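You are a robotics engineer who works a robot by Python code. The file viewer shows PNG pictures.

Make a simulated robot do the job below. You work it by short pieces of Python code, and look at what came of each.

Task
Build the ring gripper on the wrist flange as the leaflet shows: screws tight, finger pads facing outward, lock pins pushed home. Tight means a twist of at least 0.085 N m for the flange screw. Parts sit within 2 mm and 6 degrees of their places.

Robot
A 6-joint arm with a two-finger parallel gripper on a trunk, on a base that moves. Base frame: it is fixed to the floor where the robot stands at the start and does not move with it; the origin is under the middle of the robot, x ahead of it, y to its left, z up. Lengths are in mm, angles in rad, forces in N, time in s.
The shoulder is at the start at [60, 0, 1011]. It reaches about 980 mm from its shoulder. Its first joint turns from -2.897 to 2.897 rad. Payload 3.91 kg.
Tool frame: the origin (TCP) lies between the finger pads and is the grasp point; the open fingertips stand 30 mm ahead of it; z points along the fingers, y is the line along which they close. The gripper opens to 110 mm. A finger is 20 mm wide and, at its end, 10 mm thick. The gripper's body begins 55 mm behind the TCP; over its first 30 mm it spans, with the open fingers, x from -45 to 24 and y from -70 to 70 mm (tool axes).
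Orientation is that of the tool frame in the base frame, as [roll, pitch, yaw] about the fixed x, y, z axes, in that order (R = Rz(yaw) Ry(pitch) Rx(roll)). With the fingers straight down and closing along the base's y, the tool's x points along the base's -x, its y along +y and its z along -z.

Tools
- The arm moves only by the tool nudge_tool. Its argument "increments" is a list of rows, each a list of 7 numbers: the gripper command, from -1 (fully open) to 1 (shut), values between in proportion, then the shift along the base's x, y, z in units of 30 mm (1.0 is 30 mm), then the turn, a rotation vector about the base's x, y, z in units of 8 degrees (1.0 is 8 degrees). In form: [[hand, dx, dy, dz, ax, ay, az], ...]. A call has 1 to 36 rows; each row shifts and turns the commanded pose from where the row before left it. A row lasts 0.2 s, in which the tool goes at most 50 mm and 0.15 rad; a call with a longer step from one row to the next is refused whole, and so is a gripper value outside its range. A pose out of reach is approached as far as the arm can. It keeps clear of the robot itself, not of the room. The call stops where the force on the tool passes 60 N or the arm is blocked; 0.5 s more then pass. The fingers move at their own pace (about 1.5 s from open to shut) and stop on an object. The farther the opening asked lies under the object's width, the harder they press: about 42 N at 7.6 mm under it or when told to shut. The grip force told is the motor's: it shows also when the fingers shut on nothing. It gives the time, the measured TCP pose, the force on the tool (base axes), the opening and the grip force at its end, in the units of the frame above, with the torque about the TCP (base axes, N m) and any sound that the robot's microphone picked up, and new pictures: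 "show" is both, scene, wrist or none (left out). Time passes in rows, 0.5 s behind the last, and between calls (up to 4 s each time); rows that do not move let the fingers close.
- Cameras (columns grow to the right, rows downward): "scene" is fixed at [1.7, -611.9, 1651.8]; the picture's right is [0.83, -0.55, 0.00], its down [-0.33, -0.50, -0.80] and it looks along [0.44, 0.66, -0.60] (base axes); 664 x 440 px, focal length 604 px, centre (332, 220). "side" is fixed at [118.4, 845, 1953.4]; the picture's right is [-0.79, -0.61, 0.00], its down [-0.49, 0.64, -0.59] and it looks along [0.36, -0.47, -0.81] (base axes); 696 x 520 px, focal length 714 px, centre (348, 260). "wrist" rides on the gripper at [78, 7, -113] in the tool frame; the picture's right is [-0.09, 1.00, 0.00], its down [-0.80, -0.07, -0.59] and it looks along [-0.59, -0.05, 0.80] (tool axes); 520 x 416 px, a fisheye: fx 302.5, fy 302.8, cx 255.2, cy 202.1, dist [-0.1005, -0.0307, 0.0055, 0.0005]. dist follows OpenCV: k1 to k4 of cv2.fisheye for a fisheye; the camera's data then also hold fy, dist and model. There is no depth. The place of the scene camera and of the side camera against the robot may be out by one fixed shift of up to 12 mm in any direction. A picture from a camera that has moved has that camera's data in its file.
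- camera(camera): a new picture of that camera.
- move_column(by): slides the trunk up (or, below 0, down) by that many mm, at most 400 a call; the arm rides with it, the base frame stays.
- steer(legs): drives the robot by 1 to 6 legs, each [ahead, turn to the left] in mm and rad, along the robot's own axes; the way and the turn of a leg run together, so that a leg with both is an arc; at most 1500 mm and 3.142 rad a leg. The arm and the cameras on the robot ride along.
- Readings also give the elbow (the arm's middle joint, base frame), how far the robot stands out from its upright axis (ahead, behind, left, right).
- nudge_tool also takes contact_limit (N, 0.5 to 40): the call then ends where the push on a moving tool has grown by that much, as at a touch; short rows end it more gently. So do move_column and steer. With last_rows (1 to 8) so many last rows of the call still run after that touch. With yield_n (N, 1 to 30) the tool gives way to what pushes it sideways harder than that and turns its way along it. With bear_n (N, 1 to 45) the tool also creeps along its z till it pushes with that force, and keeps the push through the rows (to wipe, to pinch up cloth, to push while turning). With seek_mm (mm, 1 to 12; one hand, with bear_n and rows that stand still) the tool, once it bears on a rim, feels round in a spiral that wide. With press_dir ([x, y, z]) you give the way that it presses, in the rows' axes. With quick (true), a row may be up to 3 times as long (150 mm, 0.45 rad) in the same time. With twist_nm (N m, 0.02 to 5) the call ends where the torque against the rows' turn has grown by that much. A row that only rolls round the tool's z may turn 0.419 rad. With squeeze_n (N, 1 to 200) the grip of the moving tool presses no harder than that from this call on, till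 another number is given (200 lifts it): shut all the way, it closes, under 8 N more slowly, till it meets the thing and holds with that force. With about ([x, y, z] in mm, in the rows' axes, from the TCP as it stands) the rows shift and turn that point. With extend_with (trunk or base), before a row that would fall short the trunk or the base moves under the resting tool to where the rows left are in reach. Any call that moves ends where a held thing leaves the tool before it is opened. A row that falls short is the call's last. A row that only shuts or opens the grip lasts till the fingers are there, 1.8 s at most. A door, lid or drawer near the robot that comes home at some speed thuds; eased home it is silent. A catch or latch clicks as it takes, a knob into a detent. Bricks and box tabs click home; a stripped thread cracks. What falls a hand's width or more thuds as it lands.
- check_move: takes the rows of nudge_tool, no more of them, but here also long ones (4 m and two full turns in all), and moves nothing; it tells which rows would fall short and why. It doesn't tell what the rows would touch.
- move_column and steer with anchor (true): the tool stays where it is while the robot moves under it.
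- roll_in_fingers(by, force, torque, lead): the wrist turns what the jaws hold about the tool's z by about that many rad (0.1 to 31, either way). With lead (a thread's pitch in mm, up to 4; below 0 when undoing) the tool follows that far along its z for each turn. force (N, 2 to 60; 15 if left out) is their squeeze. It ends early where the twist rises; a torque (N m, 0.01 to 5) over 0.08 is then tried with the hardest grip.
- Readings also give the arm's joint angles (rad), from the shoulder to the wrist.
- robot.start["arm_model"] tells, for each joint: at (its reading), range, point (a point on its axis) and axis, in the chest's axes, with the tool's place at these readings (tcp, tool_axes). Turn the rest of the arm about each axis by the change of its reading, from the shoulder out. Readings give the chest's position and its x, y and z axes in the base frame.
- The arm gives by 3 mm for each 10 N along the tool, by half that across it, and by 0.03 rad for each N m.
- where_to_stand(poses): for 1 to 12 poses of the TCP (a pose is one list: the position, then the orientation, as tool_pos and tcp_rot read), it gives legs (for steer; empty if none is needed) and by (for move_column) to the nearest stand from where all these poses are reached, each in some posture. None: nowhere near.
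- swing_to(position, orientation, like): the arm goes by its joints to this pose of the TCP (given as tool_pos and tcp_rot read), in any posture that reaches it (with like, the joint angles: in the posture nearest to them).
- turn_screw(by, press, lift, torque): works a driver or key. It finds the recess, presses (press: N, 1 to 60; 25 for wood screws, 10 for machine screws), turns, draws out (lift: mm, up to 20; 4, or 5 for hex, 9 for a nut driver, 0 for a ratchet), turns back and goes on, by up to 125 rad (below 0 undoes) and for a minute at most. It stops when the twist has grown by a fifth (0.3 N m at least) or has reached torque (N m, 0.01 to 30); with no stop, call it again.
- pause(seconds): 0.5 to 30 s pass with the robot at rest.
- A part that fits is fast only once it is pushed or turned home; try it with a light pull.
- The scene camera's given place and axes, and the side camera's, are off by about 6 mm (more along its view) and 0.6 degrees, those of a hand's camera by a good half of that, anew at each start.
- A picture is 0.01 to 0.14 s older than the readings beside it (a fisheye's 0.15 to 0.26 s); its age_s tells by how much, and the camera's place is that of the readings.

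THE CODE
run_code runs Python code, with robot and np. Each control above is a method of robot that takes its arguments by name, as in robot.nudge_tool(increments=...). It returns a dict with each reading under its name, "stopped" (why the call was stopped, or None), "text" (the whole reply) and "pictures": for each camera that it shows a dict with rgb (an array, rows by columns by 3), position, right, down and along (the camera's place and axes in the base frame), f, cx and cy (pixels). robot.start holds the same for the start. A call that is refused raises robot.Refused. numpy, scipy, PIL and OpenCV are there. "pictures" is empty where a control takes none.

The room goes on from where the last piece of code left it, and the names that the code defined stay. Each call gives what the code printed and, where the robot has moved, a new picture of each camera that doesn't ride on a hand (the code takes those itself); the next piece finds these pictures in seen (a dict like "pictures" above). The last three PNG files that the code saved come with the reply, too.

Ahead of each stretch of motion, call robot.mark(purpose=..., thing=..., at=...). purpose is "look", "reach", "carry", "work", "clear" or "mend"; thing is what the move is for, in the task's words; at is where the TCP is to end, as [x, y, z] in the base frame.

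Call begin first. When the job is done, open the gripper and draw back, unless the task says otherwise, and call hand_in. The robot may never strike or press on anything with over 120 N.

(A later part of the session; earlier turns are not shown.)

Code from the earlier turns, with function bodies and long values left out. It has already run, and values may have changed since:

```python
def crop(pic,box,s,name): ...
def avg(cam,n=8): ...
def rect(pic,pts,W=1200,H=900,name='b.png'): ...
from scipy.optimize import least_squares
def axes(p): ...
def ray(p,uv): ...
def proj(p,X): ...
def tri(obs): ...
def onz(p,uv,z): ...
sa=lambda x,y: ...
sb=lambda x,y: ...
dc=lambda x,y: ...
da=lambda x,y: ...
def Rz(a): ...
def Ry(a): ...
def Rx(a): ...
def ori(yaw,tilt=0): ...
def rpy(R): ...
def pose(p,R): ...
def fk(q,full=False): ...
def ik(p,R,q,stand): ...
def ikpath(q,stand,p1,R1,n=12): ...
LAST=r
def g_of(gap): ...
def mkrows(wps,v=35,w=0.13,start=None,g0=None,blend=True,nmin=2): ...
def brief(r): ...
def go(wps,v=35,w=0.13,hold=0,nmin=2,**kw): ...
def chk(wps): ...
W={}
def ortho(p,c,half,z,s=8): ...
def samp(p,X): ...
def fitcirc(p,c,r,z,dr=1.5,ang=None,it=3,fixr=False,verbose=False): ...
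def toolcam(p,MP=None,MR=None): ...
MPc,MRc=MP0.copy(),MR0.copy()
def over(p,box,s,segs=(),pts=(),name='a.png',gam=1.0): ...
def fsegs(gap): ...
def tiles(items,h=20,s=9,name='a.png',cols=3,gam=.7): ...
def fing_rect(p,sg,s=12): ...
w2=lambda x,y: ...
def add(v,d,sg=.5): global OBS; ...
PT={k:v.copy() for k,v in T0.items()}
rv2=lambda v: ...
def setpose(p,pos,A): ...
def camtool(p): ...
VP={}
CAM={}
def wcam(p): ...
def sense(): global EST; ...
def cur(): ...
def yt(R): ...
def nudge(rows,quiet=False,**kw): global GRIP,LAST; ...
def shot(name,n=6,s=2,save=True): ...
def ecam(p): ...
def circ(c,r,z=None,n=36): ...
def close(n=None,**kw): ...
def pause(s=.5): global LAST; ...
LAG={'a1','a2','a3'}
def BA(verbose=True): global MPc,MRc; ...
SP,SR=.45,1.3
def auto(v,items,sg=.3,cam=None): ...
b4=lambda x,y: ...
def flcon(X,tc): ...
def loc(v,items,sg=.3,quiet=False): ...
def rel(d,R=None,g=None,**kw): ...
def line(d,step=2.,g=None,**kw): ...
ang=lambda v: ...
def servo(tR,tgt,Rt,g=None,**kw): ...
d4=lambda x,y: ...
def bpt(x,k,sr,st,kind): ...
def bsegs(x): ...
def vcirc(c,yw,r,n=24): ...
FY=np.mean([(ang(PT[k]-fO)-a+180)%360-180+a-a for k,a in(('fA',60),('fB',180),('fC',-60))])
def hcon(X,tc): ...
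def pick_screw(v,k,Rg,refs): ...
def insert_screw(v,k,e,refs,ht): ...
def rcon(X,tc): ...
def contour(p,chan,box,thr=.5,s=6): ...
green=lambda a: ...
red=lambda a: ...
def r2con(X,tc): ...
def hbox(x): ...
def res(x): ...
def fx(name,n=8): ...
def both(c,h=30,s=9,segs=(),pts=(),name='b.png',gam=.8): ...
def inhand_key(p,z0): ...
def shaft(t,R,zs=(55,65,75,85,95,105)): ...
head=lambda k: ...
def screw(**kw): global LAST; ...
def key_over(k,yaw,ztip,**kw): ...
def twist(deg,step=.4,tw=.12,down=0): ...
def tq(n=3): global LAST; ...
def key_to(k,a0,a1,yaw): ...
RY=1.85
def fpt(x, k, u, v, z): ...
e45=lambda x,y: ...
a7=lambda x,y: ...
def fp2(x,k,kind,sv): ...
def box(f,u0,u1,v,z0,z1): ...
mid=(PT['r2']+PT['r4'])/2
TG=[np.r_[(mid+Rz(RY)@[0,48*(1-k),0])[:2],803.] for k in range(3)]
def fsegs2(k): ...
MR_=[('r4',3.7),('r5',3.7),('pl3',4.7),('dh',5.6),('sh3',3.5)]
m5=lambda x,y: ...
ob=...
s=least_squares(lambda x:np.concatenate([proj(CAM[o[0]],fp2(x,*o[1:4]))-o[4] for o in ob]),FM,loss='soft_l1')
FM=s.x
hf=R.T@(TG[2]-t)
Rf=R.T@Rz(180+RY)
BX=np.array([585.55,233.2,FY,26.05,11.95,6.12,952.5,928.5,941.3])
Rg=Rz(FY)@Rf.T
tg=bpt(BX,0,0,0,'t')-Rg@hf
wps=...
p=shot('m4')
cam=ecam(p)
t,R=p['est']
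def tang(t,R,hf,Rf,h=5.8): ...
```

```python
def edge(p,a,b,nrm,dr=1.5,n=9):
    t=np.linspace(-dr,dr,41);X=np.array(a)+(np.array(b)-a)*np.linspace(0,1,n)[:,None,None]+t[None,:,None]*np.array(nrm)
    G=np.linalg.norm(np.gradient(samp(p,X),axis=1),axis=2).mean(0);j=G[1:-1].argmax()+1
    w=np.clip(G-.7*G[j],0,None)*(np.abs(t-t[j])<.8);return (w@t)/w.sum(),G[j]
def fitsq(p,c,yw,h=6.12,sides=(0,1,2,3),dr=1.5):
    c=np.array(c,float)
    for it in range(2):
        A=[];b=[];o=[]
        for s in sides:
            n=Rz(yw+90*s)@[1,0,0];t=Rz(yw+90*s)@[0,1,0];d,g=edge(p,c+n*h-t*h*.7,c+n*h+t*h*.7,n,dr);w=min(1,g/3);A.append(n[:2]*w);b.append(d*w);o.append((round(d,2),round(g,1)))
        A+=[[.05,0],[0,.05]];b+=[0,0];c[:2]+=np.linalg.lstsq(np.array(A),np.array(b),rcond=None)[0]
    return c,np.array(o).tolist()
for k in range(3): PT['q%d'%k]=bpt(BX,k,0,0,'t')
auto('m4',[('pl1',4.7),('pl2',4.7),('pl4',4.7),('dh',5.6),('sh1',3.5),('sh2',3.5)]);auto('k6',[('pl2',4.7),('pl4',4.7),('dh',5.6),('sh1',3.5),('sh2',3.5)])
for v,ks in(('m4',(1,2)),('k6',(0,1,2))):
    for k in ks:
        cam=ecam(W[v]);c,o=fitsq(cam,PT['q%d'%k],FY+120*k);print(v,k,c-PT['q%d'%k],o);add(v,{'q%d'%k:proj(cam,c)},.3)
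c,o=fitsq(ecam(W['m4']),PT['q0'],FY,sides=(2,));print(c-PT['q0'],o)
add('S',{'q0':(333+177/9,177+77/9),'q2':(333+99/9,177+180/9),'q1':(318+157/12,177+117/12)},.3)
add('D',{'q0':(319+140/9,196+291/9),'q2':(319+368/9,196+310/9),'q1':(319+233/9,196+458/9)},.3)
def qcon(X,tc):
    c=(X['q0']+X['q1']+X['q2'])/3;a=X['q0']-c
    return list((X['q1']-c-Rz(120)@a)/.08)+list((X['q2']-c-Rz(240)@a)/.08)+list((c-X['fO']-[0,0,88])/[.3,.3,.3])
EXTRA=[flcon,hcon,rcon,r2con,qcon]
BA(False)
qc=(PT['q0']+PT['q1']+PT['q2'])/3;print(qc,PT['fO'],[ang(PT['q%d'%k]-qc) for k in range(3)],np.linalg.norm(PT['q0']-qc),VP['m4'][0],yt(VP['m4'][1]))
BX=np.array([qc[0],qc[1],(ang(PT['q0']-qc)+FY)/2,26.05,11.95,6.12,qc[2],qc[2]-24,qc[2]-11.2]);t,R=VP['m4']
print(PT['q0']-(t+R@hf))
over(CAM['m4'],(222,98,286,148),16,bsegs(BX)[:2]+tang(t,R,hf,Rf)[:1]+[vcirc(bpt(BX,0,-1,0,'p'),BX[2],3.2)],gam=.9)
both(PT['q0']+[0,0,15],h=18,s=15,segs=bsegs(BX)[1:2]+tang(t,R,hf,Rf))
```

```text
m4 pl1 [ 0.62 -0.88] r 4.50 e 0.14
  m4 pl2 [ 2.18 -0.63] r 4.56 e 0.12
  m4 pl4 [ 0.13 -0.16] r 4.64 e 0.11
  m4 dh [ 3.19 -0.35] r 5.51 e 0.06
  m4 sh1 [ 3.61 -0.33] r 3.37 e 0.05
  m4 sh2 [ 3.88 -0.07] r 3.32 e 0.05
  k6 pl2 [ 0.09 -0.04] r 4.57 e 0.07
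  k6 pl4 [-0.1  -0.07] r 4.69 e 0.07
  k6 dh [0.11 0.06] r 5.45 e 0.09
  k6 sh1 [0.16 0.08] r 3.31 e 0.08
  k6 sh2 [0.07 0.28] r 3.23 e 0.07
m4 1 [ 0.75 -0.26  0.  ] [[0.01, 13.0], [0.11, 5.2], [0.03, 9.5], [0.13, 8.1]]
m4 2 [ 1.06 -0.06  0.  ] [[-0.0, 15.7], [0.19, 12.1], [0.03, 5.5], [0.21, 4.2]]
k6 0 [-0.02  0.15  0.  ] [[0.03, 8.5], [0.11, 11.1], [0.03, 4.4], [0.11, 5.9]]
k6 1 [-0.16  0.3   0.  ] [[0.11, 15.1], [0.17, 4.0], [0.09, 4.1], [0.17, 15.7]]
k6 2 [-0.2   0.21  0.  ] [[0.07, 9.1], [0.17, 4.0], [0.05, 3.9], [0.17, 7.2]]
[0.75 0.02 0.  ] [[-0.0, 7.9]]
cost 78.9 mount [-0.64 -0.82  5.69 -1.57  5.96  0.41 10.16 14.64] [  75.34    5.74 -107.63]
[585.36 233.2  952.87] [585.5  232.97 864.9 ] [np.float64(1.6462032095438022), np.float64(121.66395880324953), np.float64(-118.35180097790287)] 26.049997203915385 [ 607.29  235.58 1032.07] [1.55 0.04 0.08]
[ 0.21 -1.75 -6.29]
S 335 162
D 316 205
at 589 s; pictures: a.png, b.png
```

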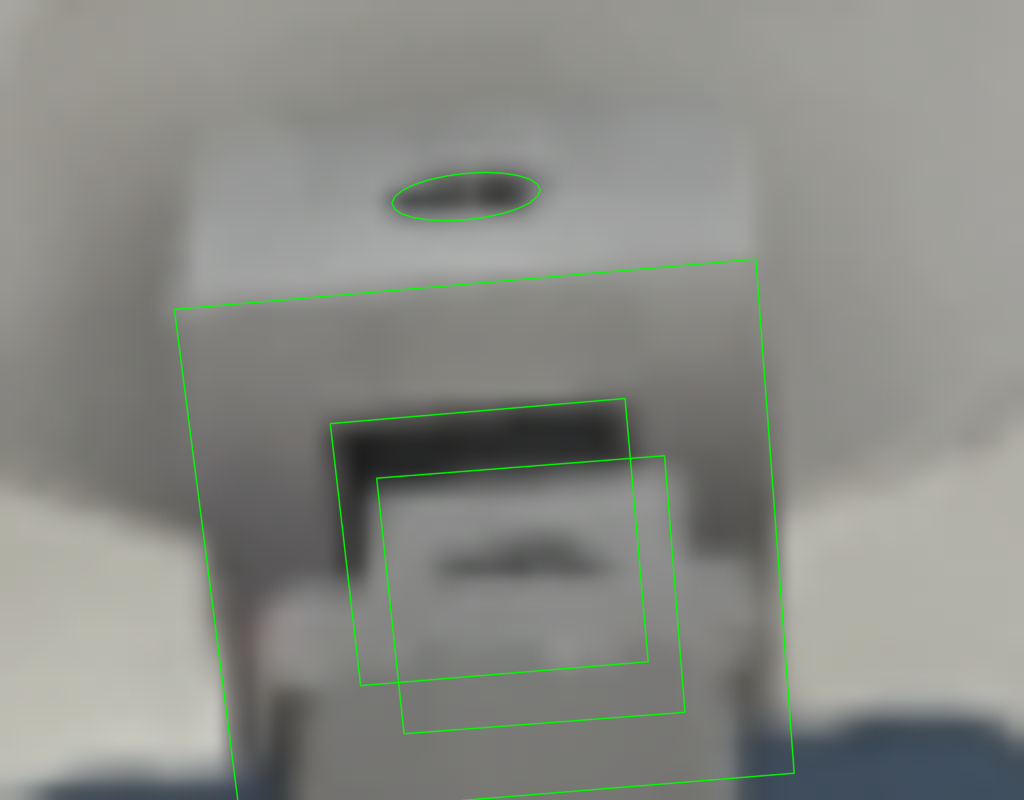

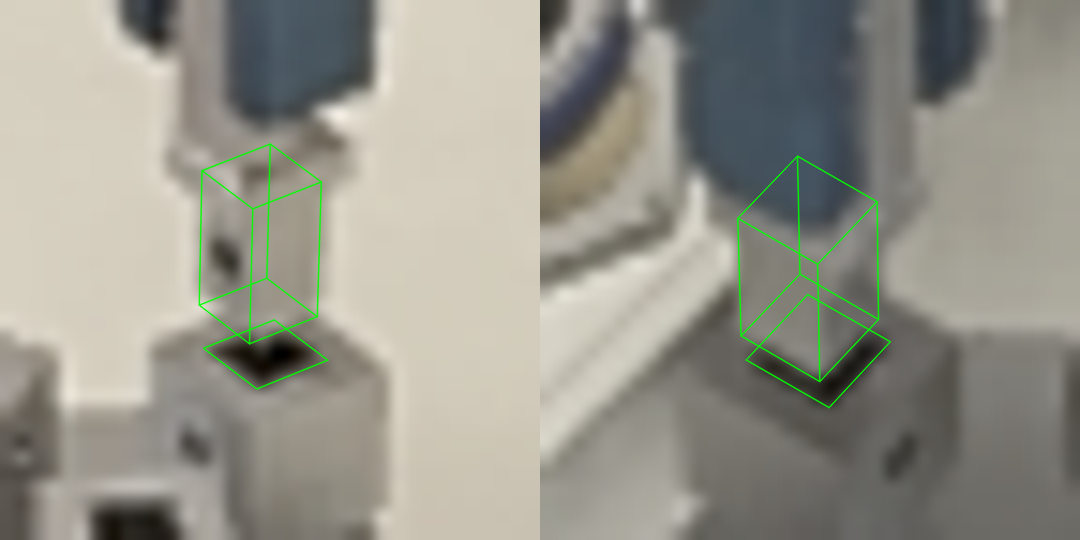

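```python
hf=np.array([-4.5,.05,72.9])
def loc2(v,circs,sq,lines=(),quiet=False):
    """pose from round marks, whole sockets (sq) and single socket edges (k,side)"""
    p=W[v];t0,R0=p['est'];cam=ecam(p)
    for rep in range(2):
        ob=[(PT[k],proj(cam,fitcirc(cam,PT[k],r,PT[k][2])[0]),.35) for k,r in circs]
        ob+=[(PT['q%d'%k],proj(cam,fitsq(cam,PT['q%d'%k],BX[2]+120*k)[0]),.25) for k in sq]
        def mk(x):
            t=t0+x[:3];R=rv2(x[3:]/1000)@R0;return t,R,setpose(p,t+R@MPc,R@MRc)
        s=least_squares(lambda x:np.concatenate([(proj(mk(x)[2],X)-uv)/s_ for X,uv,s_ in ob]+[x/[.6,.6,.5,SR,SR,2.5]]),np.zeros(6),loss='soft_l1',f_scale=2)
        t,R,cam=mk(s.x)
    VP[v]=(t,R);CAM[v]=cam
    print('loc',t,yt(R),'d',s.x,'res',[np.round(np.linalg.norm(proj(cam,X)-uv),1).item() for X,uv,_ in ob])
    return t,R
e=PT['q0']-(t+R@hf);print(e)
rel([.75*e[0],.7*e[1],e[2]+2.2],v=4,hold=3)
F0=[('pl1',4.6),('pl2',4.6),('pl4',4.6),('dh',5.5),('sh2',3.4)]
p=shot('m5',save=False);t,R=loc2('m5',F0,(1,2));e=PT['q0']-(t+R@hf);print(e)
over(CAM['m5'],(222,98,286,148),16,bsegs(BX)[:2]+tang(t,R,hf,Rf,6)[:1],gam=.9)
both(PT['q0']+[0,0,10],h=18,s=15,segs=bsegs(BX)[1:2]+tang(t,R,hf,Rf,6))
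```

```text
[-0.33 -1.91 -6.3 ]
time_s: 590.0 | tool_pos: [608.9, 234.3, 1028.4] | tcp_rot: [3.141, 0.001, -3.107] | contact_force: [0.4, -0.4, -0.9] | mean force: [-0.04, -0.19, -0.5] | wrist_torque: [0.0, 0.0, 0.03] | finger_gap: 12.9 | grasp_force: 42.0 | joint angles: [0.803, 0.29, 0.0, 1.801, 0.0, 1.052, 0.173] | joints allow a turn about the tool's z of: [2.793, -3.142] | chest position: [96.0, 82.4, 1009.7] | stopped: None
   EST [ 607.31  234.62 1028.  ] [1.94 0.03 0.01]
loc [ 606.63  234.43 1027.97] [1.96 0.02 0.05] d [-0.68 -0.19 -0.03  0.75 -0.08  0.45] res [0.1, 0.2, 0.2, 0.1, 0.1, 0.1, 0.1]
[ 0.3  -0.75 -2.2 ]
S 335 164
D 316 207
at 590 s; pictures: scene, side, a.png, b.png
```

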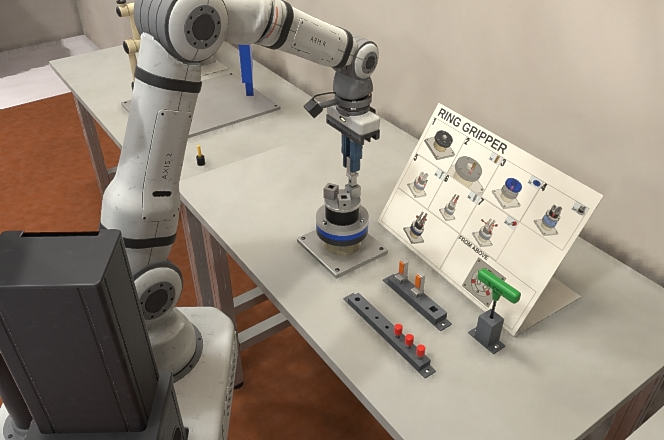

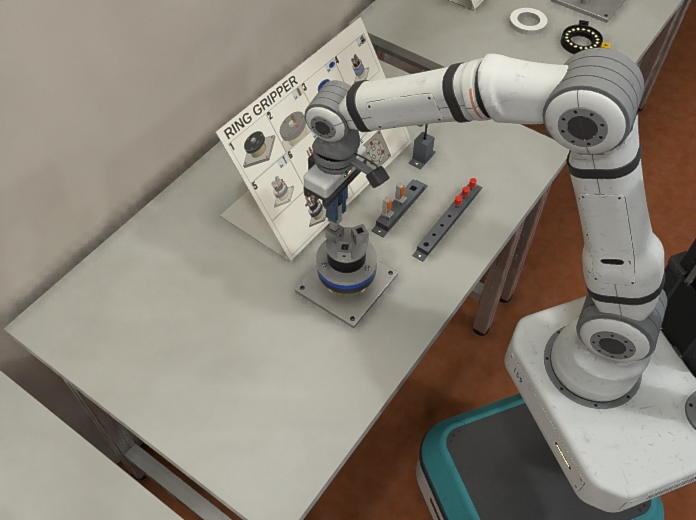

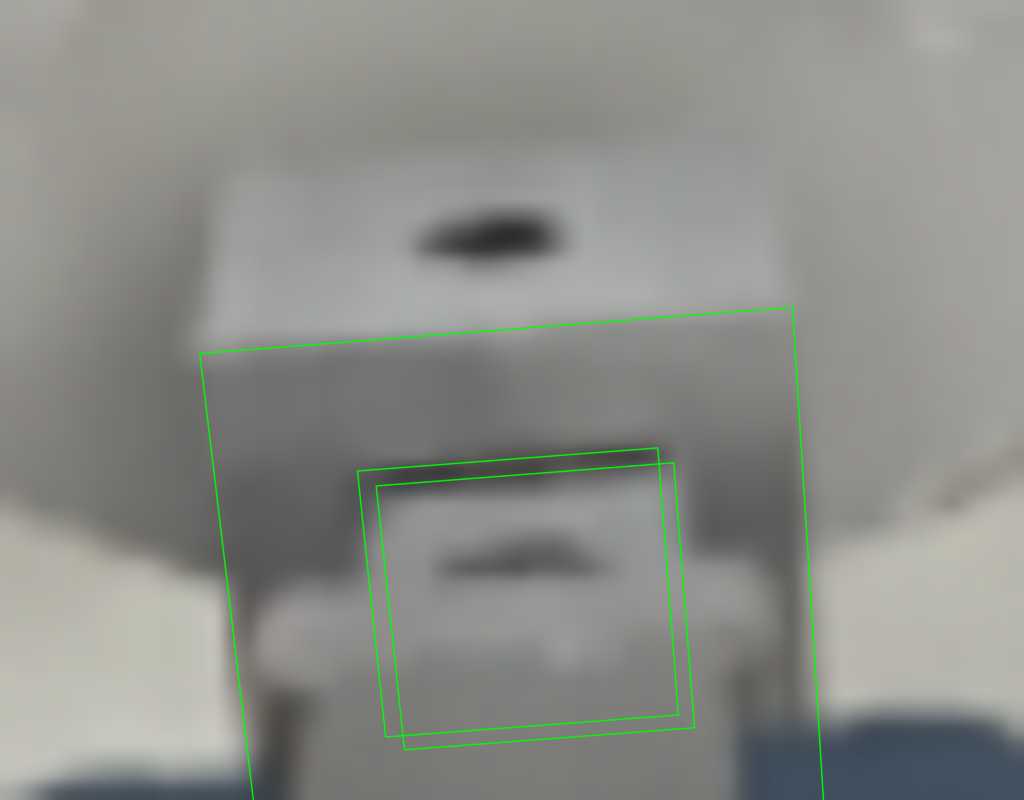

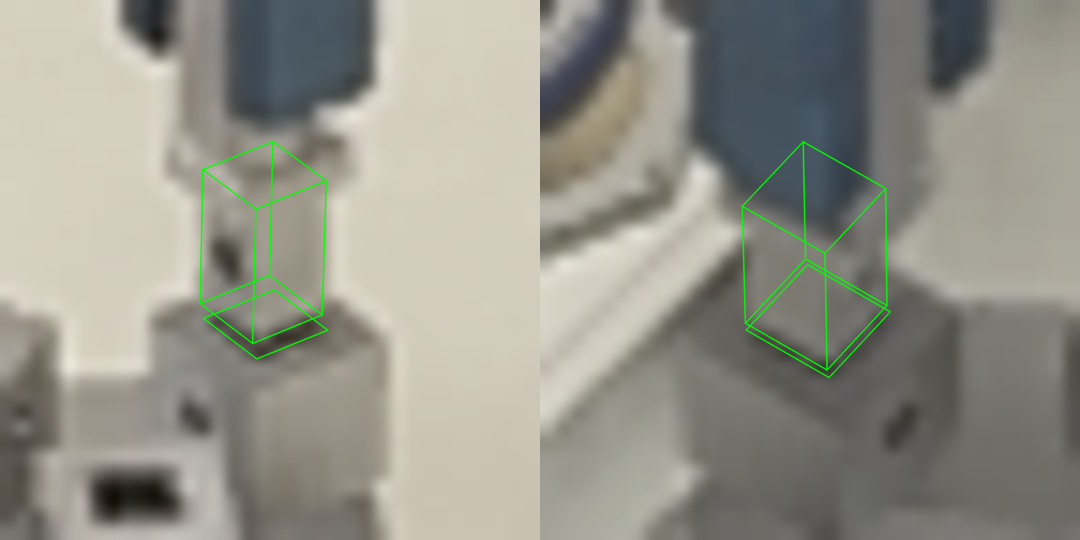

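```python
LAG.add('m4')
line([0,0,-27],2,first=[.15,-.6,0],contact_limit=5,hold=2)
p=shot('m6',save=False);t,R=loc2('m6',F0,(1,2));e=PT['q0']-(t+R@hf);print(e)
over(CAM['m6'],(222,98,286,168),12,bsegs(BX)[:2]+tang(t,R,hf,Rf,6)[:1],gam=.9);
```

```text
time_s: 593.6 | tool_pos: [607.9, 233.8, 1003.7] | tcp_rot: [3.141, 0.001, -3.107] | contact_force: [0.3, -1.0, 0.6] | wrist_torque: [0.0, -0.01, -0.02] | finger_gap: 12.9 | grasp_force: 41.8 | joint angles: [0.803, 0.316, 0.0, 1.833, 0.0, 0.993, 0.171] | joints allow a turn about the tool's z of: [2.793, -3.142] | chest position: [95.9, 82.3, 1009.7] | stopped in row 15: the force on the tool changed by as much as was asked; the commanded pose now lies on the row's line, as far along as the tool got | stopped: stopped in row 15: the force on the tool changed by as much as was asked; the commanded pose now lies on the row's line, as far along as the tool got
   EST [ 607.12  233.77 1003.6 ] [ 1.98  0.   -0.04]
loc [ 607.45  233.79 1003.85] [ 2.   -0.    0.01] d [ 0.33  0.02  0.25  0.9  -0.06  0.41] res [0.2, 0.1, 0.3, 0.0, 0.1, 0.1, 0.1]
[-0.55 -0.07 21.92]
at 594 s; pictures: scene, side, a.png
```

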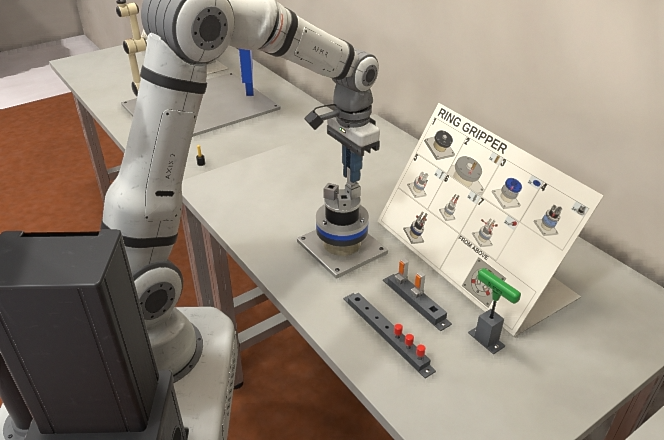

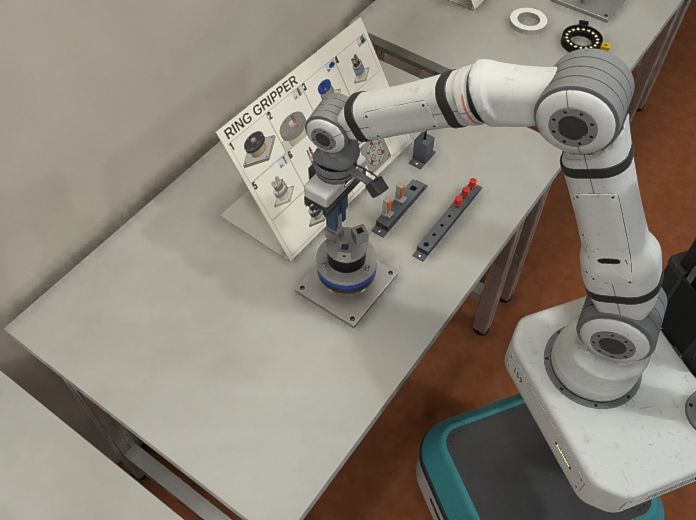

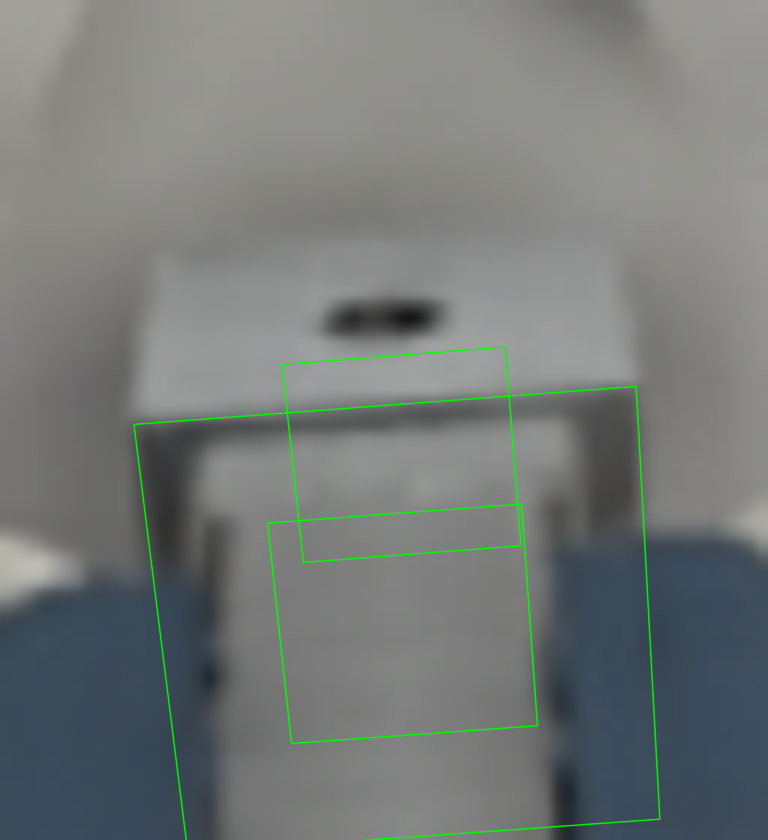

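```python
def seat_release(name):
    robot.mark(purpose='work',thing=name,at=list(map(float,cur()[0])))
    line([0,0,-3.5],1.75,contact_limit=14)
    robot.mark(purpose='clear',thing=name,at=list(map(float,cur()[0]+[0,0,35])))
    nudge([[1,0,0,3/30,0,0,0],[g_of(21),0,0,0,0,0,0]],quiet=True)
seat_release('finger 1')
Rg=ori(RY);tg=TG[1]+Rz(RY)@[4,0,0];tg[2]=876
robot.mark(purpose='reach',thing='finger 2',at=list(map(float,tg)))
t,R=cur()
go([(t+[0,0,34],None,None),([608,205,1042],None,g_of(26)),([614,45,940],Rg,None),(tg+[0,0,34],Rg,None)],hold=2)
p=shot('n1');NR=[('r4',3.7),('r2',3.7),('dh',5.6),('sh1',3.6),('sh2',3.6),('sh3',3.6)];t,R=loc('n1',NR,sg=.4)
over(CAM['n1'],(150,90,370,220),5,fsegs2(0)+fsegs2(1)+[[TG[2]+Rz(RY)@[a*6.5,b*6.5,16] for a,b in((1,1),(1,-1),(-1,-1),(-1,1),(1,1))]],[PT['r4']],gam=.8);
```

```text
time_s: 594.4 | tool_pos: [608.0, 233.7, 1003.7] | tcp_rot: [-3.139, -0.003, -3.107] | contact_force: [1.0, -0.3, 7.3] | wrist_torque: [0.01, 0.08, -0.01] | finger_gap: 12.9 | grasp_force: 41.3 | joint angles: [0.805, 0.318, 0.0, 1.831, 0.002, 0.993, 0.171] | joints allow a turn about the tool's z of: [2.793, -3.142] | chest position: [95.5, 82.2, 1009.8] | stopped: None
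   EST [ 607.34  233.62 1003.53] [ 1.9   0.08 -0.03]
time_s: 597.7 | tool_pos: [619.5, 14.0, 910.0] | tcp_rot: [-3.139, -0.003, -3.107] | contact_force: [-0.1, -0.4, -0.4] | mean force: [-0.14, -0.11, -0.12] | wrist_torque: [-0.02, -0.03, -0.02] | finger_gap: 25.8 | grasp_force: 0.0 | joint angles: [1.25, 0.476, 0.0, 1.878, 0.0, 0.789, -0.274] | joints allow a turn about the tool's z of: [3.142, -2.618] | chest position: [95.9, 82.4, 1009.7] | stopped: None
   EST [618.36  14.12 909.71] [ 1.93  0.1  -0.03]
loc [618.55  13.97 910.28] [ 1.95  0.11 -0.05] d [ 0.19 -0.15  0.56 -0.3   0.14  0.5 ] res [0.7, 0.3, 1.0, 0.8, 1.1, 1.5]
at 598 s; pictures: scene, side, w.png, a.png
```

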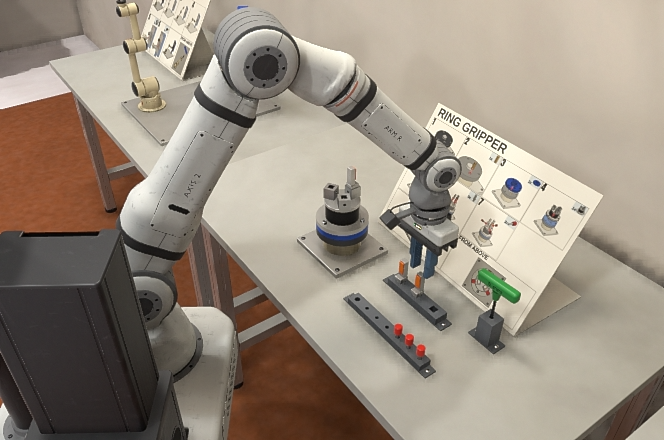

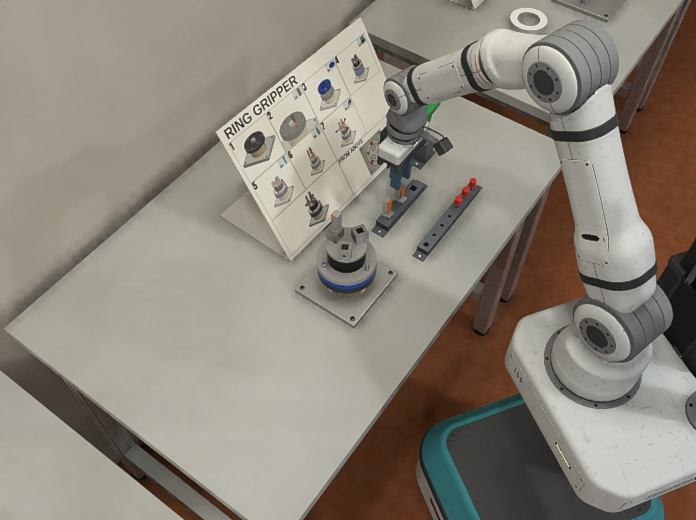

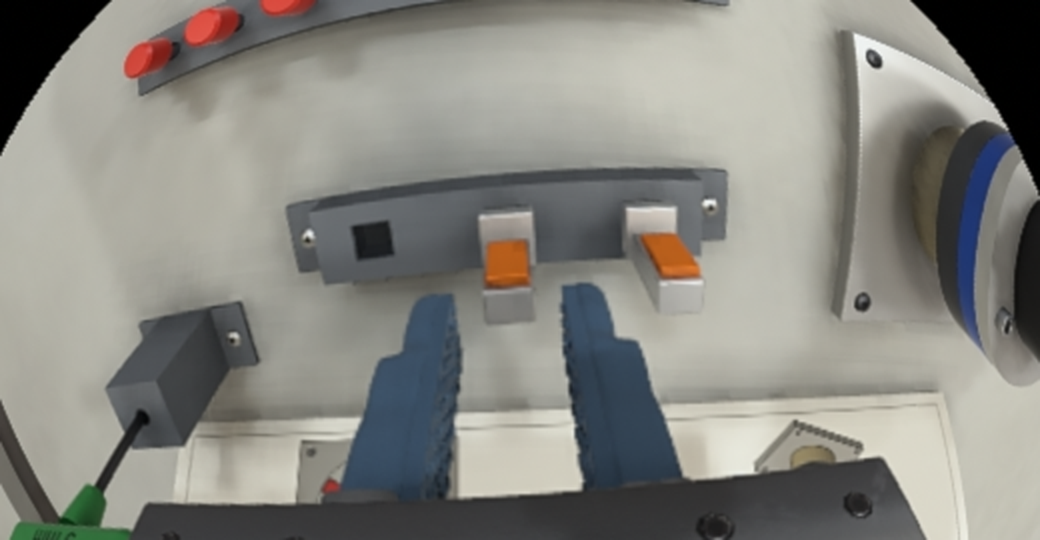

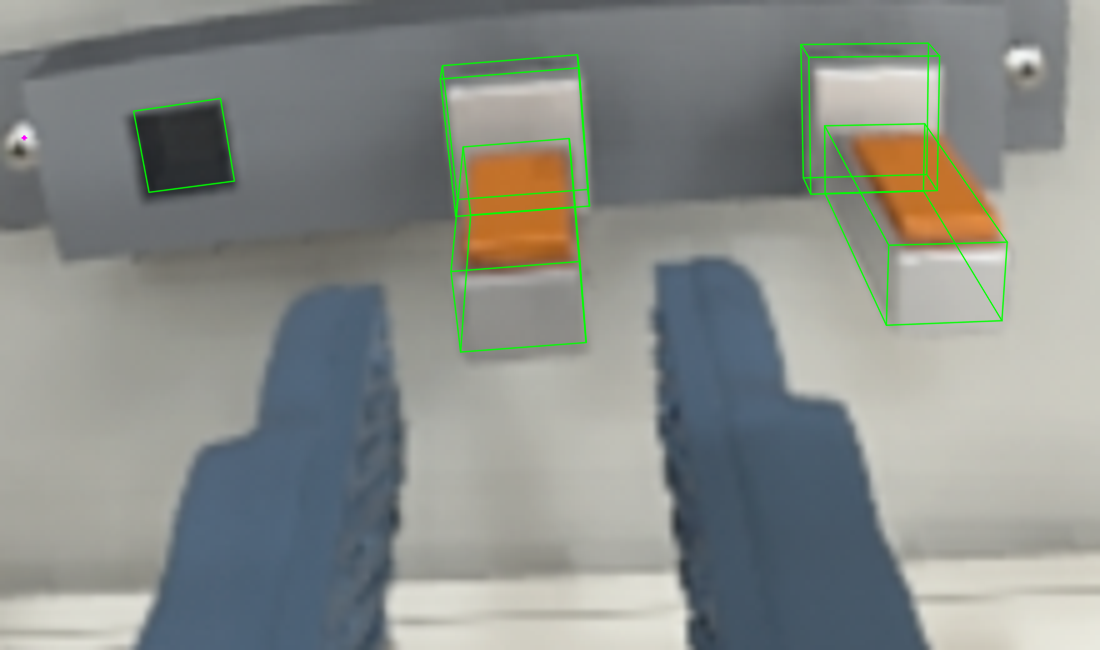

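```python
FM[6]=871
NR=[('r4',3.7),('r2',3.7),('r5',3.7),('pl2',4.7),('pl3',4.7)];t,R=loc('n1',NR,sg=.4)
print(fitsq(CAM['n1'],TG[2]+[0,0,16],RY,6.5)[0]-TG[2])
def pick_finger(v,k):
    servo(VP[v],tg,Rg,v=14,quiet=True)
    close(200)
    p=shot(v+'g',save=False);t,R=loc(v+'g',NR,sg=.4);d=fitsq(CAM[v+'g'],TG[k+1]+[0,0,16],RY,6.5)[0]-TG[k+1];print('empty hole off',d)
    hf=R.T@(TG[k]-t);Rf=R.T@Rz(180+RY);print('tang in tool',hf)
    over(CAM[v+'g'],(200,90,320,230),5,fsegs2(k),gam=.8,name='c.png')
    return hf,Rf
hf,Rf=pick_finger('n1',1);hf[1]=0
if 12<LAST['finger_gap']<14:
    Rg=Rz(BX[2]+120)@Rf.T;tg=PT['q1']-Rg@hf;print(tg,yt(Rg))
    robot.mark(purpose='carry',thing='finger 2',at=list(map(float,tg-[0,0,22])))
    line([0,0,22],5.5,quiet=True);t,R=cur()
    go([(t+[-8,0,40],None,None),([595,50,985],ori(-12),None),([572,170,1046],ori(-48),None),([570,240,1044],Rg,None),(tg+[0,0,6],Rg,None)],hold=3)
    p=shot('n2',save=False);F1=[('pl1',4.6),('pl2',4.6),('pl4',4.6),('dh',5.5)];t,R=loc2('n2',F1,());e=PT['q1']-(t+R@hf);print(e)
    over(CAM['n2'],(222,85,286,135),16,bsegs(BX)[2:4]+tang(t,R,hf,Rf,6)[:1],gam=.9)
    both(PT['q1']+[0,0,10],h=18,s=15,segs=bsegs(BX)[3:4]+tang(t,R,hf,Rf,6))
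```

```text
loc [618.6   13.98 909.73] [ 2.01  0.1  -0.06] d [ 0.23 -0.14  0.02 -0.45 -0.16  1.49] res [0.7, 0.2, 0.1, 0.3, 0.3]
[ 0.8  -0.26 16.  ]
time_s: 600.3 | tool_pos: [613.5, 13.6, 875.7] | tcp_rot: [3.136, 0.004, -3.108] | contact_force: [-0.6, -0.2, 0.0] | mean force: [-0.16, -0.06, 0.06] | wrist_torque: [-0.01, 0.01, 0.0] | finger_gap: 13.1 | grasp_force: 42.4 | joint angles: [1.255, 0.525, 0.0, 1.911, 0.012, 0.703, -0.288] | joints allow a turn about the tool's z of: [3.142, -2.618] | chest position: [95.9, 82.3, 1009.7] | stopped: None
   EST [614.18  13.4  875.57] [ 1.91 -0.24  0.36]
loc [614.7   13.54 875.29] [ 1.89 -0.26  0.37] d [ 0.52  0.14 -0.28  0.17 -0.3  -0.34] res [0.5, 2.0, 0.4, 0.3, 0.3]
empty hole off [-0.18  0.11 16.  ]
tang in tool [ 2.74 -0.4  72.28]
[ 572.57  253.06 1025.16] [-58.23  -0.26   0.37]
time_s: 604.8 | tool_pos: [573.1, 252.4, 1030.1] | tcp_rot: [-3.141, 0.005, 2.121] | contact_force: [-0.4, 0.2, -0.8] | mean force: [-0.01, -0.08, -0.25] | wrist_torque: [0.01, 0.02, 0.01] | finger_gap: 13.1 | grasp_force: 42.0 | joint angles: [0.749, 0.22, 0.0, 1.888, -0.005, 1.031, 1.281] | joints allow a turn about the tool's z of: [1.745, -4.189] | chest position: [96.1, 82.4, 1009.7] | stopped: None
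   EST [ 573.96  252.54 1030.25] [-58.42  -0.26   0.01]
loc [ 574.02  252.36 1030.37] [-58.34  -0.27   0.01] d [ 0.05 -0.18  0.12 -0.06 -0.09  1.45] res [0.2, 0.4, 0.1, 0.3]
[-1.08  0.95 -5.22]
S 313 165
D 327 225
at 605 s; pictures: scene, side, c.png, a.png, b.png
```

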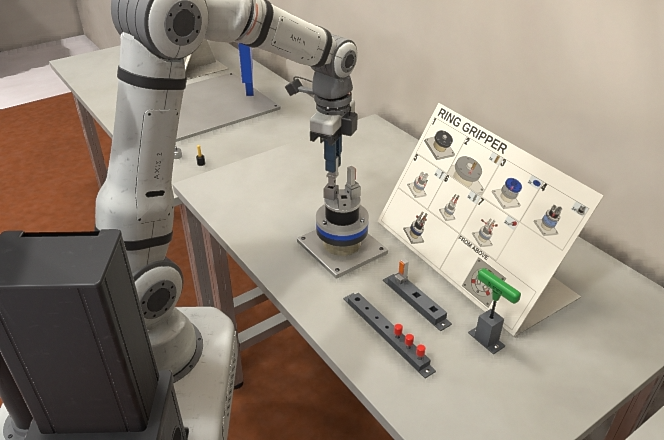

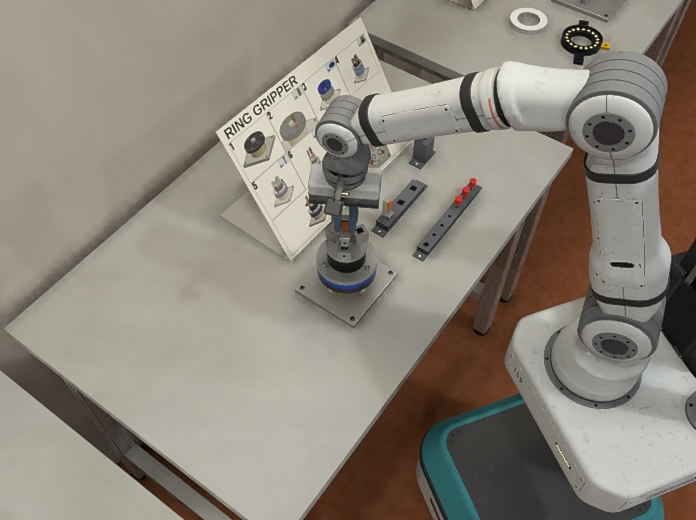

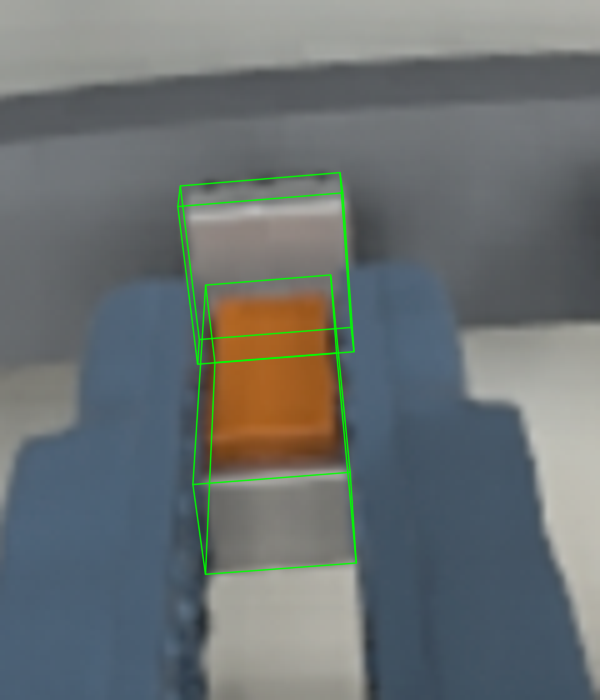

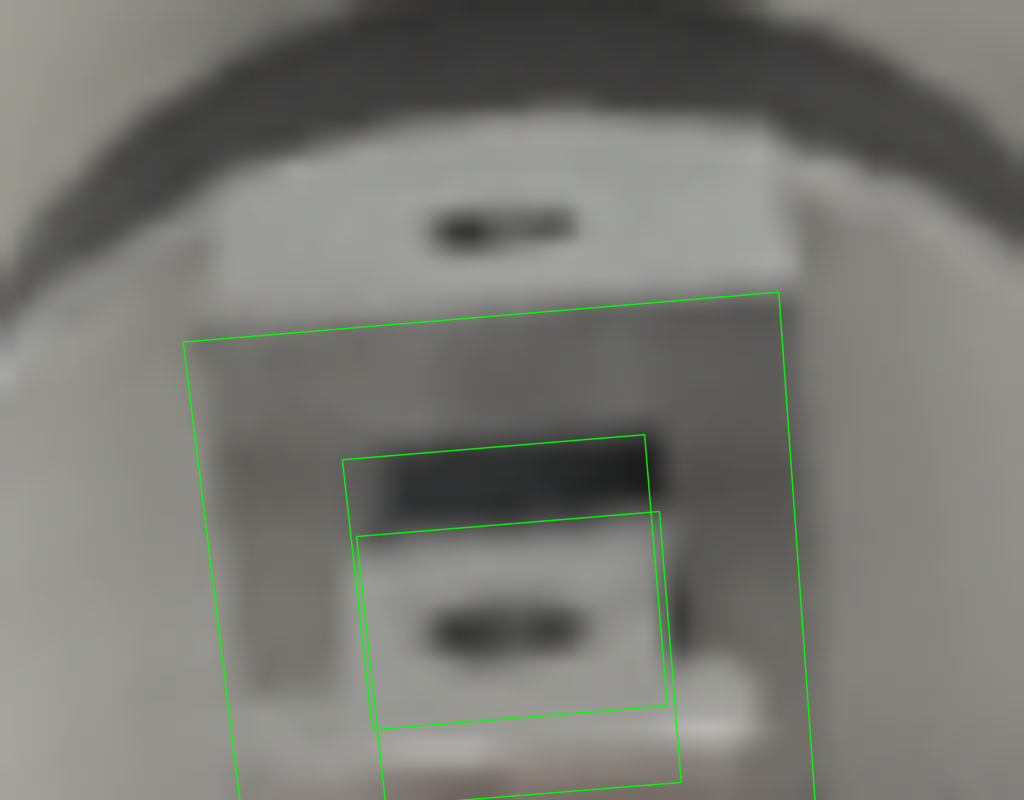

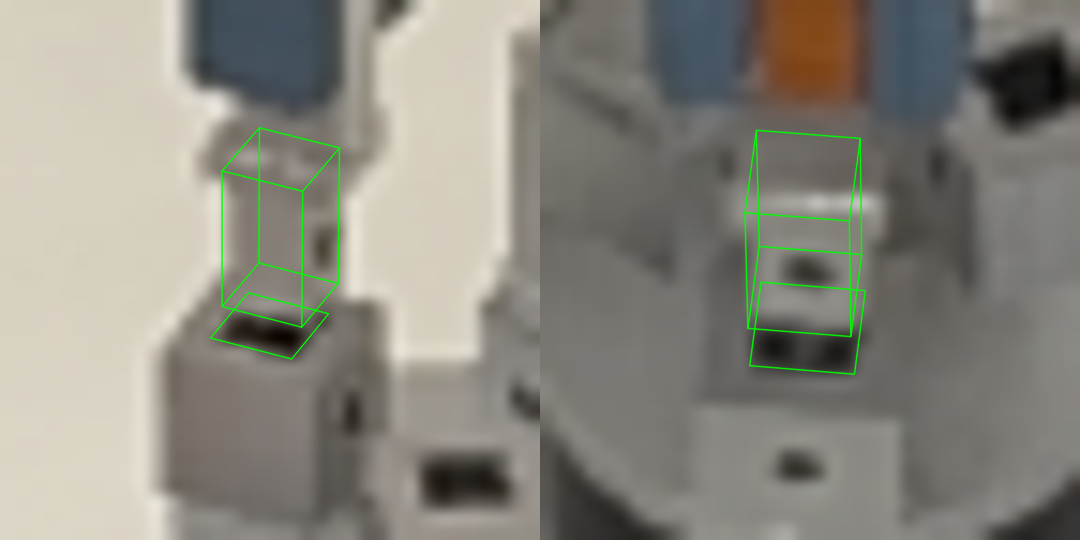

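```python
def sock_off(v,k):
    cam=CAM[v];c=PT['q%d'%k].copy();n=Rz(BX[2]+120*k)@[1,0,0];tt=Rz(BX[2]+120*k)@[0,1,0];h=11.95
    for it in range(2):
        o=[edge(cam,c+s*h*tt+3*n,c+s*h*tt+11*n,tt) for s in(1,-1)]+[edge(cam,c+hh*n-4.5*tt,c+hh*n+4.5*tt,n,dr=1.) for hh in(h,6.2)]
        o=np.array(o);w=np.minimum(o[:,1],3)**2;c=c+tt*np.average(o[:2,0],weights=w[:2])+n*np.average(o[2:,0],weights=w[2:])
    print('socket edges',o.round(2).tolist(),c-PT['q%d'%k]);return c
def insert_finger(v,k,refs):
    t,R=VP[v];e=sock_off(v,k)-(t+R@hf);print(e)
    rel([.75*e[0],.75*e[1],e[2]+2.3],v=4,hold=2,quiet=True)
    v+='h';p=shot(v,save=False);t,R=loc2(v,refs,());e=sock_off(v,k)-(t+R@hf);print(e)
    over(CAM[v],(222,85,286,135),12,bsegs(BX)[2*k:2*k+2]+tang(t,R,hf,Rf,6)[:1],gam=.9)
    if np.hypot(*e[:2])>1.1: return
    line([0,0,e[2]-25],2,first=[.7*e[0],.7*e[1],0],contact_limit=5,hold=2)
    v+='i';p=shot(v,save=False);t,R=loc2(v,refs,());print('depth',PT['q%d'%k]-(t+R@hf))
insert_finger('n2',1,F1)
```

```text
socket edges [[0.07, 3.39], [-0.06, 3.44], [0.07, 3.37], [-0.08, 3.17]] [0.36 0.47 0.  ]
[-0.71  1.43 -5.22]
loc [ 573.78  254.05 1027.11] [-58.33  -0.24  -0.05] d [ 0.19  0.4  -0.22  0.68 -0.28  0.77] res [0.1, 0.1, 0.0, 0.2]
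socket edges [[0.07, 2.95], [-0.07, 3.78], [-0.0, 2.57], [0.01, 3.91]] [0.63 0.38 0.  ]
[-0.12 -0.36 -1.95]
time_s: 609.2 | tool_pos: [572.7, 252.7, 1003.8] | tcp_rot: [-3.141, 0.006, 2.122] | contact_force: [1.4, 0.4, 3.0] | wrist_torque: [0.03, 0.03, 0.0] | finger_gap: 13.1 | grasp_force: 41.9 | joint angles: [0.745, 0.25, 0.0, 1.929, -0.005, 0.962, 1.286] | joints allow a turn about the tool's z of: [1.745, -4.189] | chest position: [95.9, 82.3, 1009.6] | stopped in row 15: the force on the tool changed by as much as was asked; the commanded pose now lies on the row's line, as far along as the tool got | stopped: stopped in row 15: the force on the tool changed by as much as was asked; the commanded pose now lies on the row's line, as far along as the tool got
   EST [ 572.19  253.4  1003.76] [-58.39  -0.26  -0.05]
loc [ 573.15  253.82 1003.59] [-58.33  -0.26   0.01] d [ 0.96  0.41 -0.16  0.65 -0.81  1.07] res [0.1, 0.2, 0.1, 0.3]
depth [-0.2  -0.52 21.56]
at 609 s; pictures: scene, side, a.png
```

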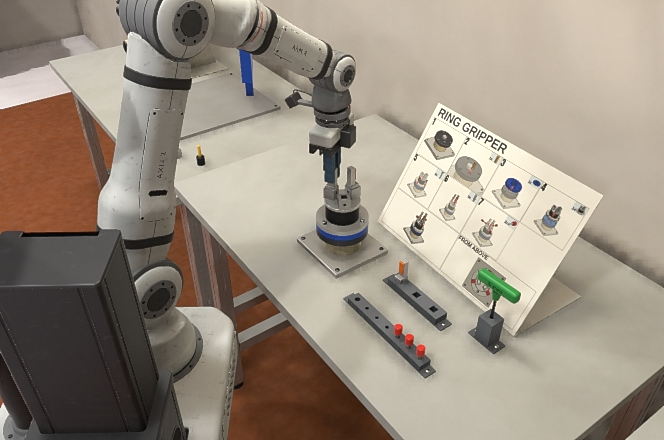

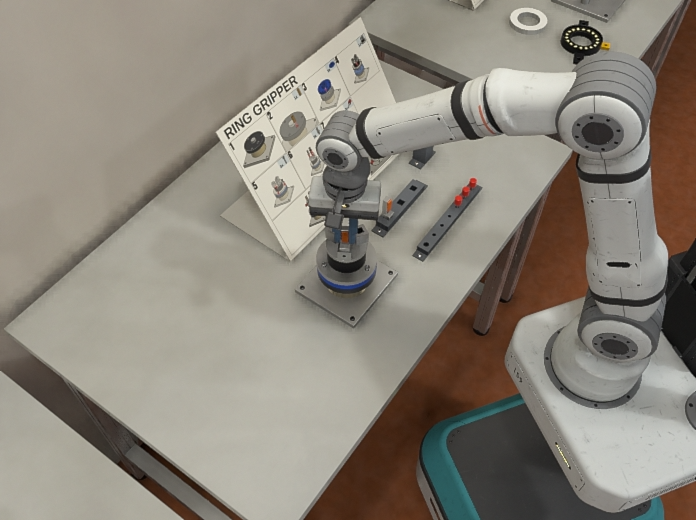

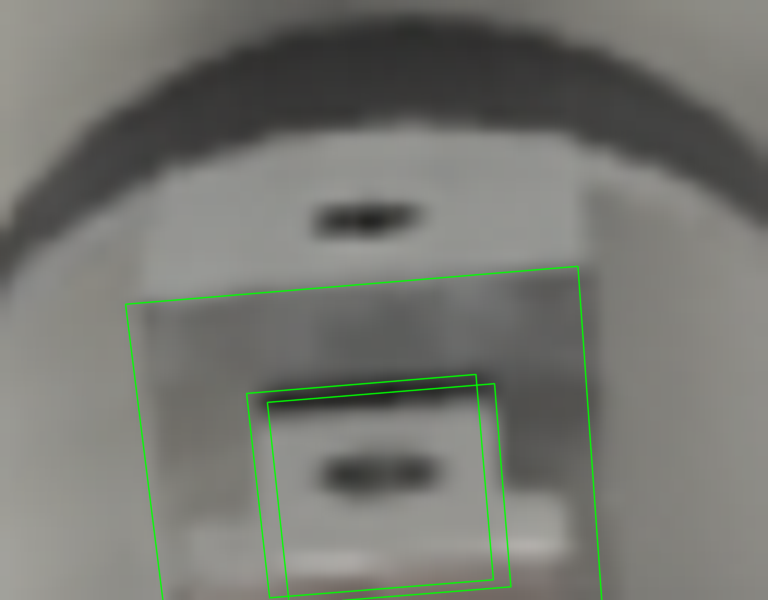

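```python
seat_release('finger 2')
c=sock_off('n2h',1);add('n2h',{'q1':proj(CAM['n2h'],c)},.3);auto('n2h',F1)
Rg=ori(RY);tg=TG[0]+Rz(RY)@[4,0,0];tg[2]=876
robot.mark(purpose='reach',thing='finger 3',at=list(map(float,tg)))
t,R=cur()
go([(t+[0,0,34],None,None),([576,220,1043],ori(-50),g_of(26)),([610,80,945],ori(-3),None),(tg+[0,0,34],Rg,None)],hold=3)
p=shot('o1',save=False);t,R=loc('o1',NR,sg=.4)
hf,Rf=pick_finger('o1',0);hf[1]=0
if 12<LAST['finger_gap']<14:
    Rg=Rz(BX[2]+240)@Rf.T;tg=PT['q2']-Rg@hf;print(tg,yt(Rg))
    robot.mark(purpose='carry',thing='finger 3',at=list(map(float,tg-[0,0,22])))
    line([0,0,22],5.5,quiet=True);t,R=cur()
    go([(t+[-6,8,45],ori(10),None),([576,165,1040],ori(52),None),([572,203,1041],Rg,None),(tg+[0,0,6],Rg,None)],v=30,hold=3)
    p=shot('o2');F2=[('pl1',4.6),('pl2',4.6),('pl3',4.6),('r2',3.7)];t,R=loc2('o2',F2,());e=sock_off('o2',2)-(t+R@hf);print(e)
    over(CAM['o2'],(222,85,286,135),16,bsegs(BX)[4:6]+tang(t,R,hf,Rf,6)[:1],gam=.9);
```

```text
time_s: 609.8 | tool_pos: [572.6, 252.7, 1003.8] | tcp_rot: [3.139, 0.006, 2.126] | contact_force: [0.8, 0.2, 8.4] | wrist_torque: [0.01, 0.01, 0.02] | finger_gap: 13.1 | grasp_force: 42.3 | joint angles: [0.745, 0.251, 0.0, 1.929, -0.005, 0.958, 1.285] | joints allow a turn about the tool's z of: [1.745, -4.189] | chest position: [95.5, 82.2, 1009.9] | stopped: None
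   EST [ 572.25  253.44 1003.68] [-58.31  -0.29   0.09]
socket edges [[0.07, 2.95], [-0.07, 3.78], [-0.0, 2.57], [0.01, 3.91]] [0.63 0.38 0.  ]
  n2h pl1 [0.12 0.01] r 4.48 e 0.07
  n2h pl2 [-0.18 -0.04] r 4.79 e 0.22
  n2h pl4 [-0.01 -0.  ] r 4.69 e 0.07
  n2h dh [-0.12 -0.38] r 5.08 e 0.19
time_s: 613.8 | tool_pos: [615.0, 62.7, 909.9] | tcp_rot: [3.141, 0.0, -3.112] | contact_force: [0.4, -1.4, 0.2] | mean force: [0.08, 0.18, -0.46] | wrist_torque: [0.02, 0.02, 0.01] | finger_gap: 25.8 | grasp_force: 0.0 | joint angles: [1.154, 0.452, 0.0, 1.922, 0.002, 0.768, -0.176] | joints allow a turn about the tool's z of: [3.142, -2.793] | chest position: [96.0, 82.3, 1009.7] | stopped: None
   EST [614.84  62.59 909.32] [1.72 0.01 0.04]
loc [615.04  62.67 909.42] [ 1.64 -0.    0.07] d [ 0.2   0.08  0.11  0.58 -0.24 -1.38] res [0.9, 1.5, 0.1, 0.2, 0.2]
time_s: 616.2 | tool_pos: [614.2, 59.0, 876.9] | tcp_rot: [3.137, 0.0, -3.102] | contact_force: [-0.1, 0.9, 0.7] | mean force: [0.34, 0.35, 0.04] | wrist_torque: [0.07, -0.01, -0.01] | finger_gap: 13.0 | grasp_force: 42.7 | joint angles: [1.159, 0.51, 0.0, 1.941, 0.003, 0.693, -0.192] | joints allow a turn about the tool's z of: [3.142, -2.793] | chest position: [96.0, 82.4, 1009.7] | stopped: None
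   EST [614.71  59.76 876.04] [2.19 0.06 0.16]
loc [614.49  60.36 876.02] [2.14 0.07 0.17] d [-0.22  0.6  -0.02  0.17  0.1  -0.92] res [1.9, 0.9, 0.6, 0.3, 0.3]
empty hole off [-0.34 -0.41 16.  ]
tang in tool [ 3.63  1.07 73.03]
[ 574.93  213.46 1025.89] [62.01  0.07  0.17]
time_s: 620.3 | tool_pos: [574.1, 211.9, 1033.6] | tcp_rot: [3.14, -0.004, -2.065] | contact_force: [-1.0, 0.4, -0.8] | mean force: [0.15, -0.06, -0.8] | wrist_torque: [0.02, 0.0, -0.01] | finger_gap: 13.0 | grasp_force: 42.4 | joint angles: [0.834, 0.201, 0.0, 1.906, -0.002, 1.038, -0.902] | joints allow a turn about the tool's z of: [3.84, -2.094] | chest position: [96.0, 82.4, 1009.7] | stopped: None
   EST [ 574.43  212.34 1033.74] [61.74  0.22  0.02]
loc [ 574.28  212.45 1033.76] [61.77  0.22  0.02] d [-0.15  0.11  0.02  0.08  0.13  0.51] res [0.1, 0.1, 0.0, 0.1]
socket edges [[0.12, 2.08], [-0.05, 8.63], [0.14, 2.11], [-0.07, 4.45]] [0.18 0.24 0.  ]
[ 0.78  1.5  -7.88]
at 620 s; pictures: scene, side, c.png, w.png, a.png
```

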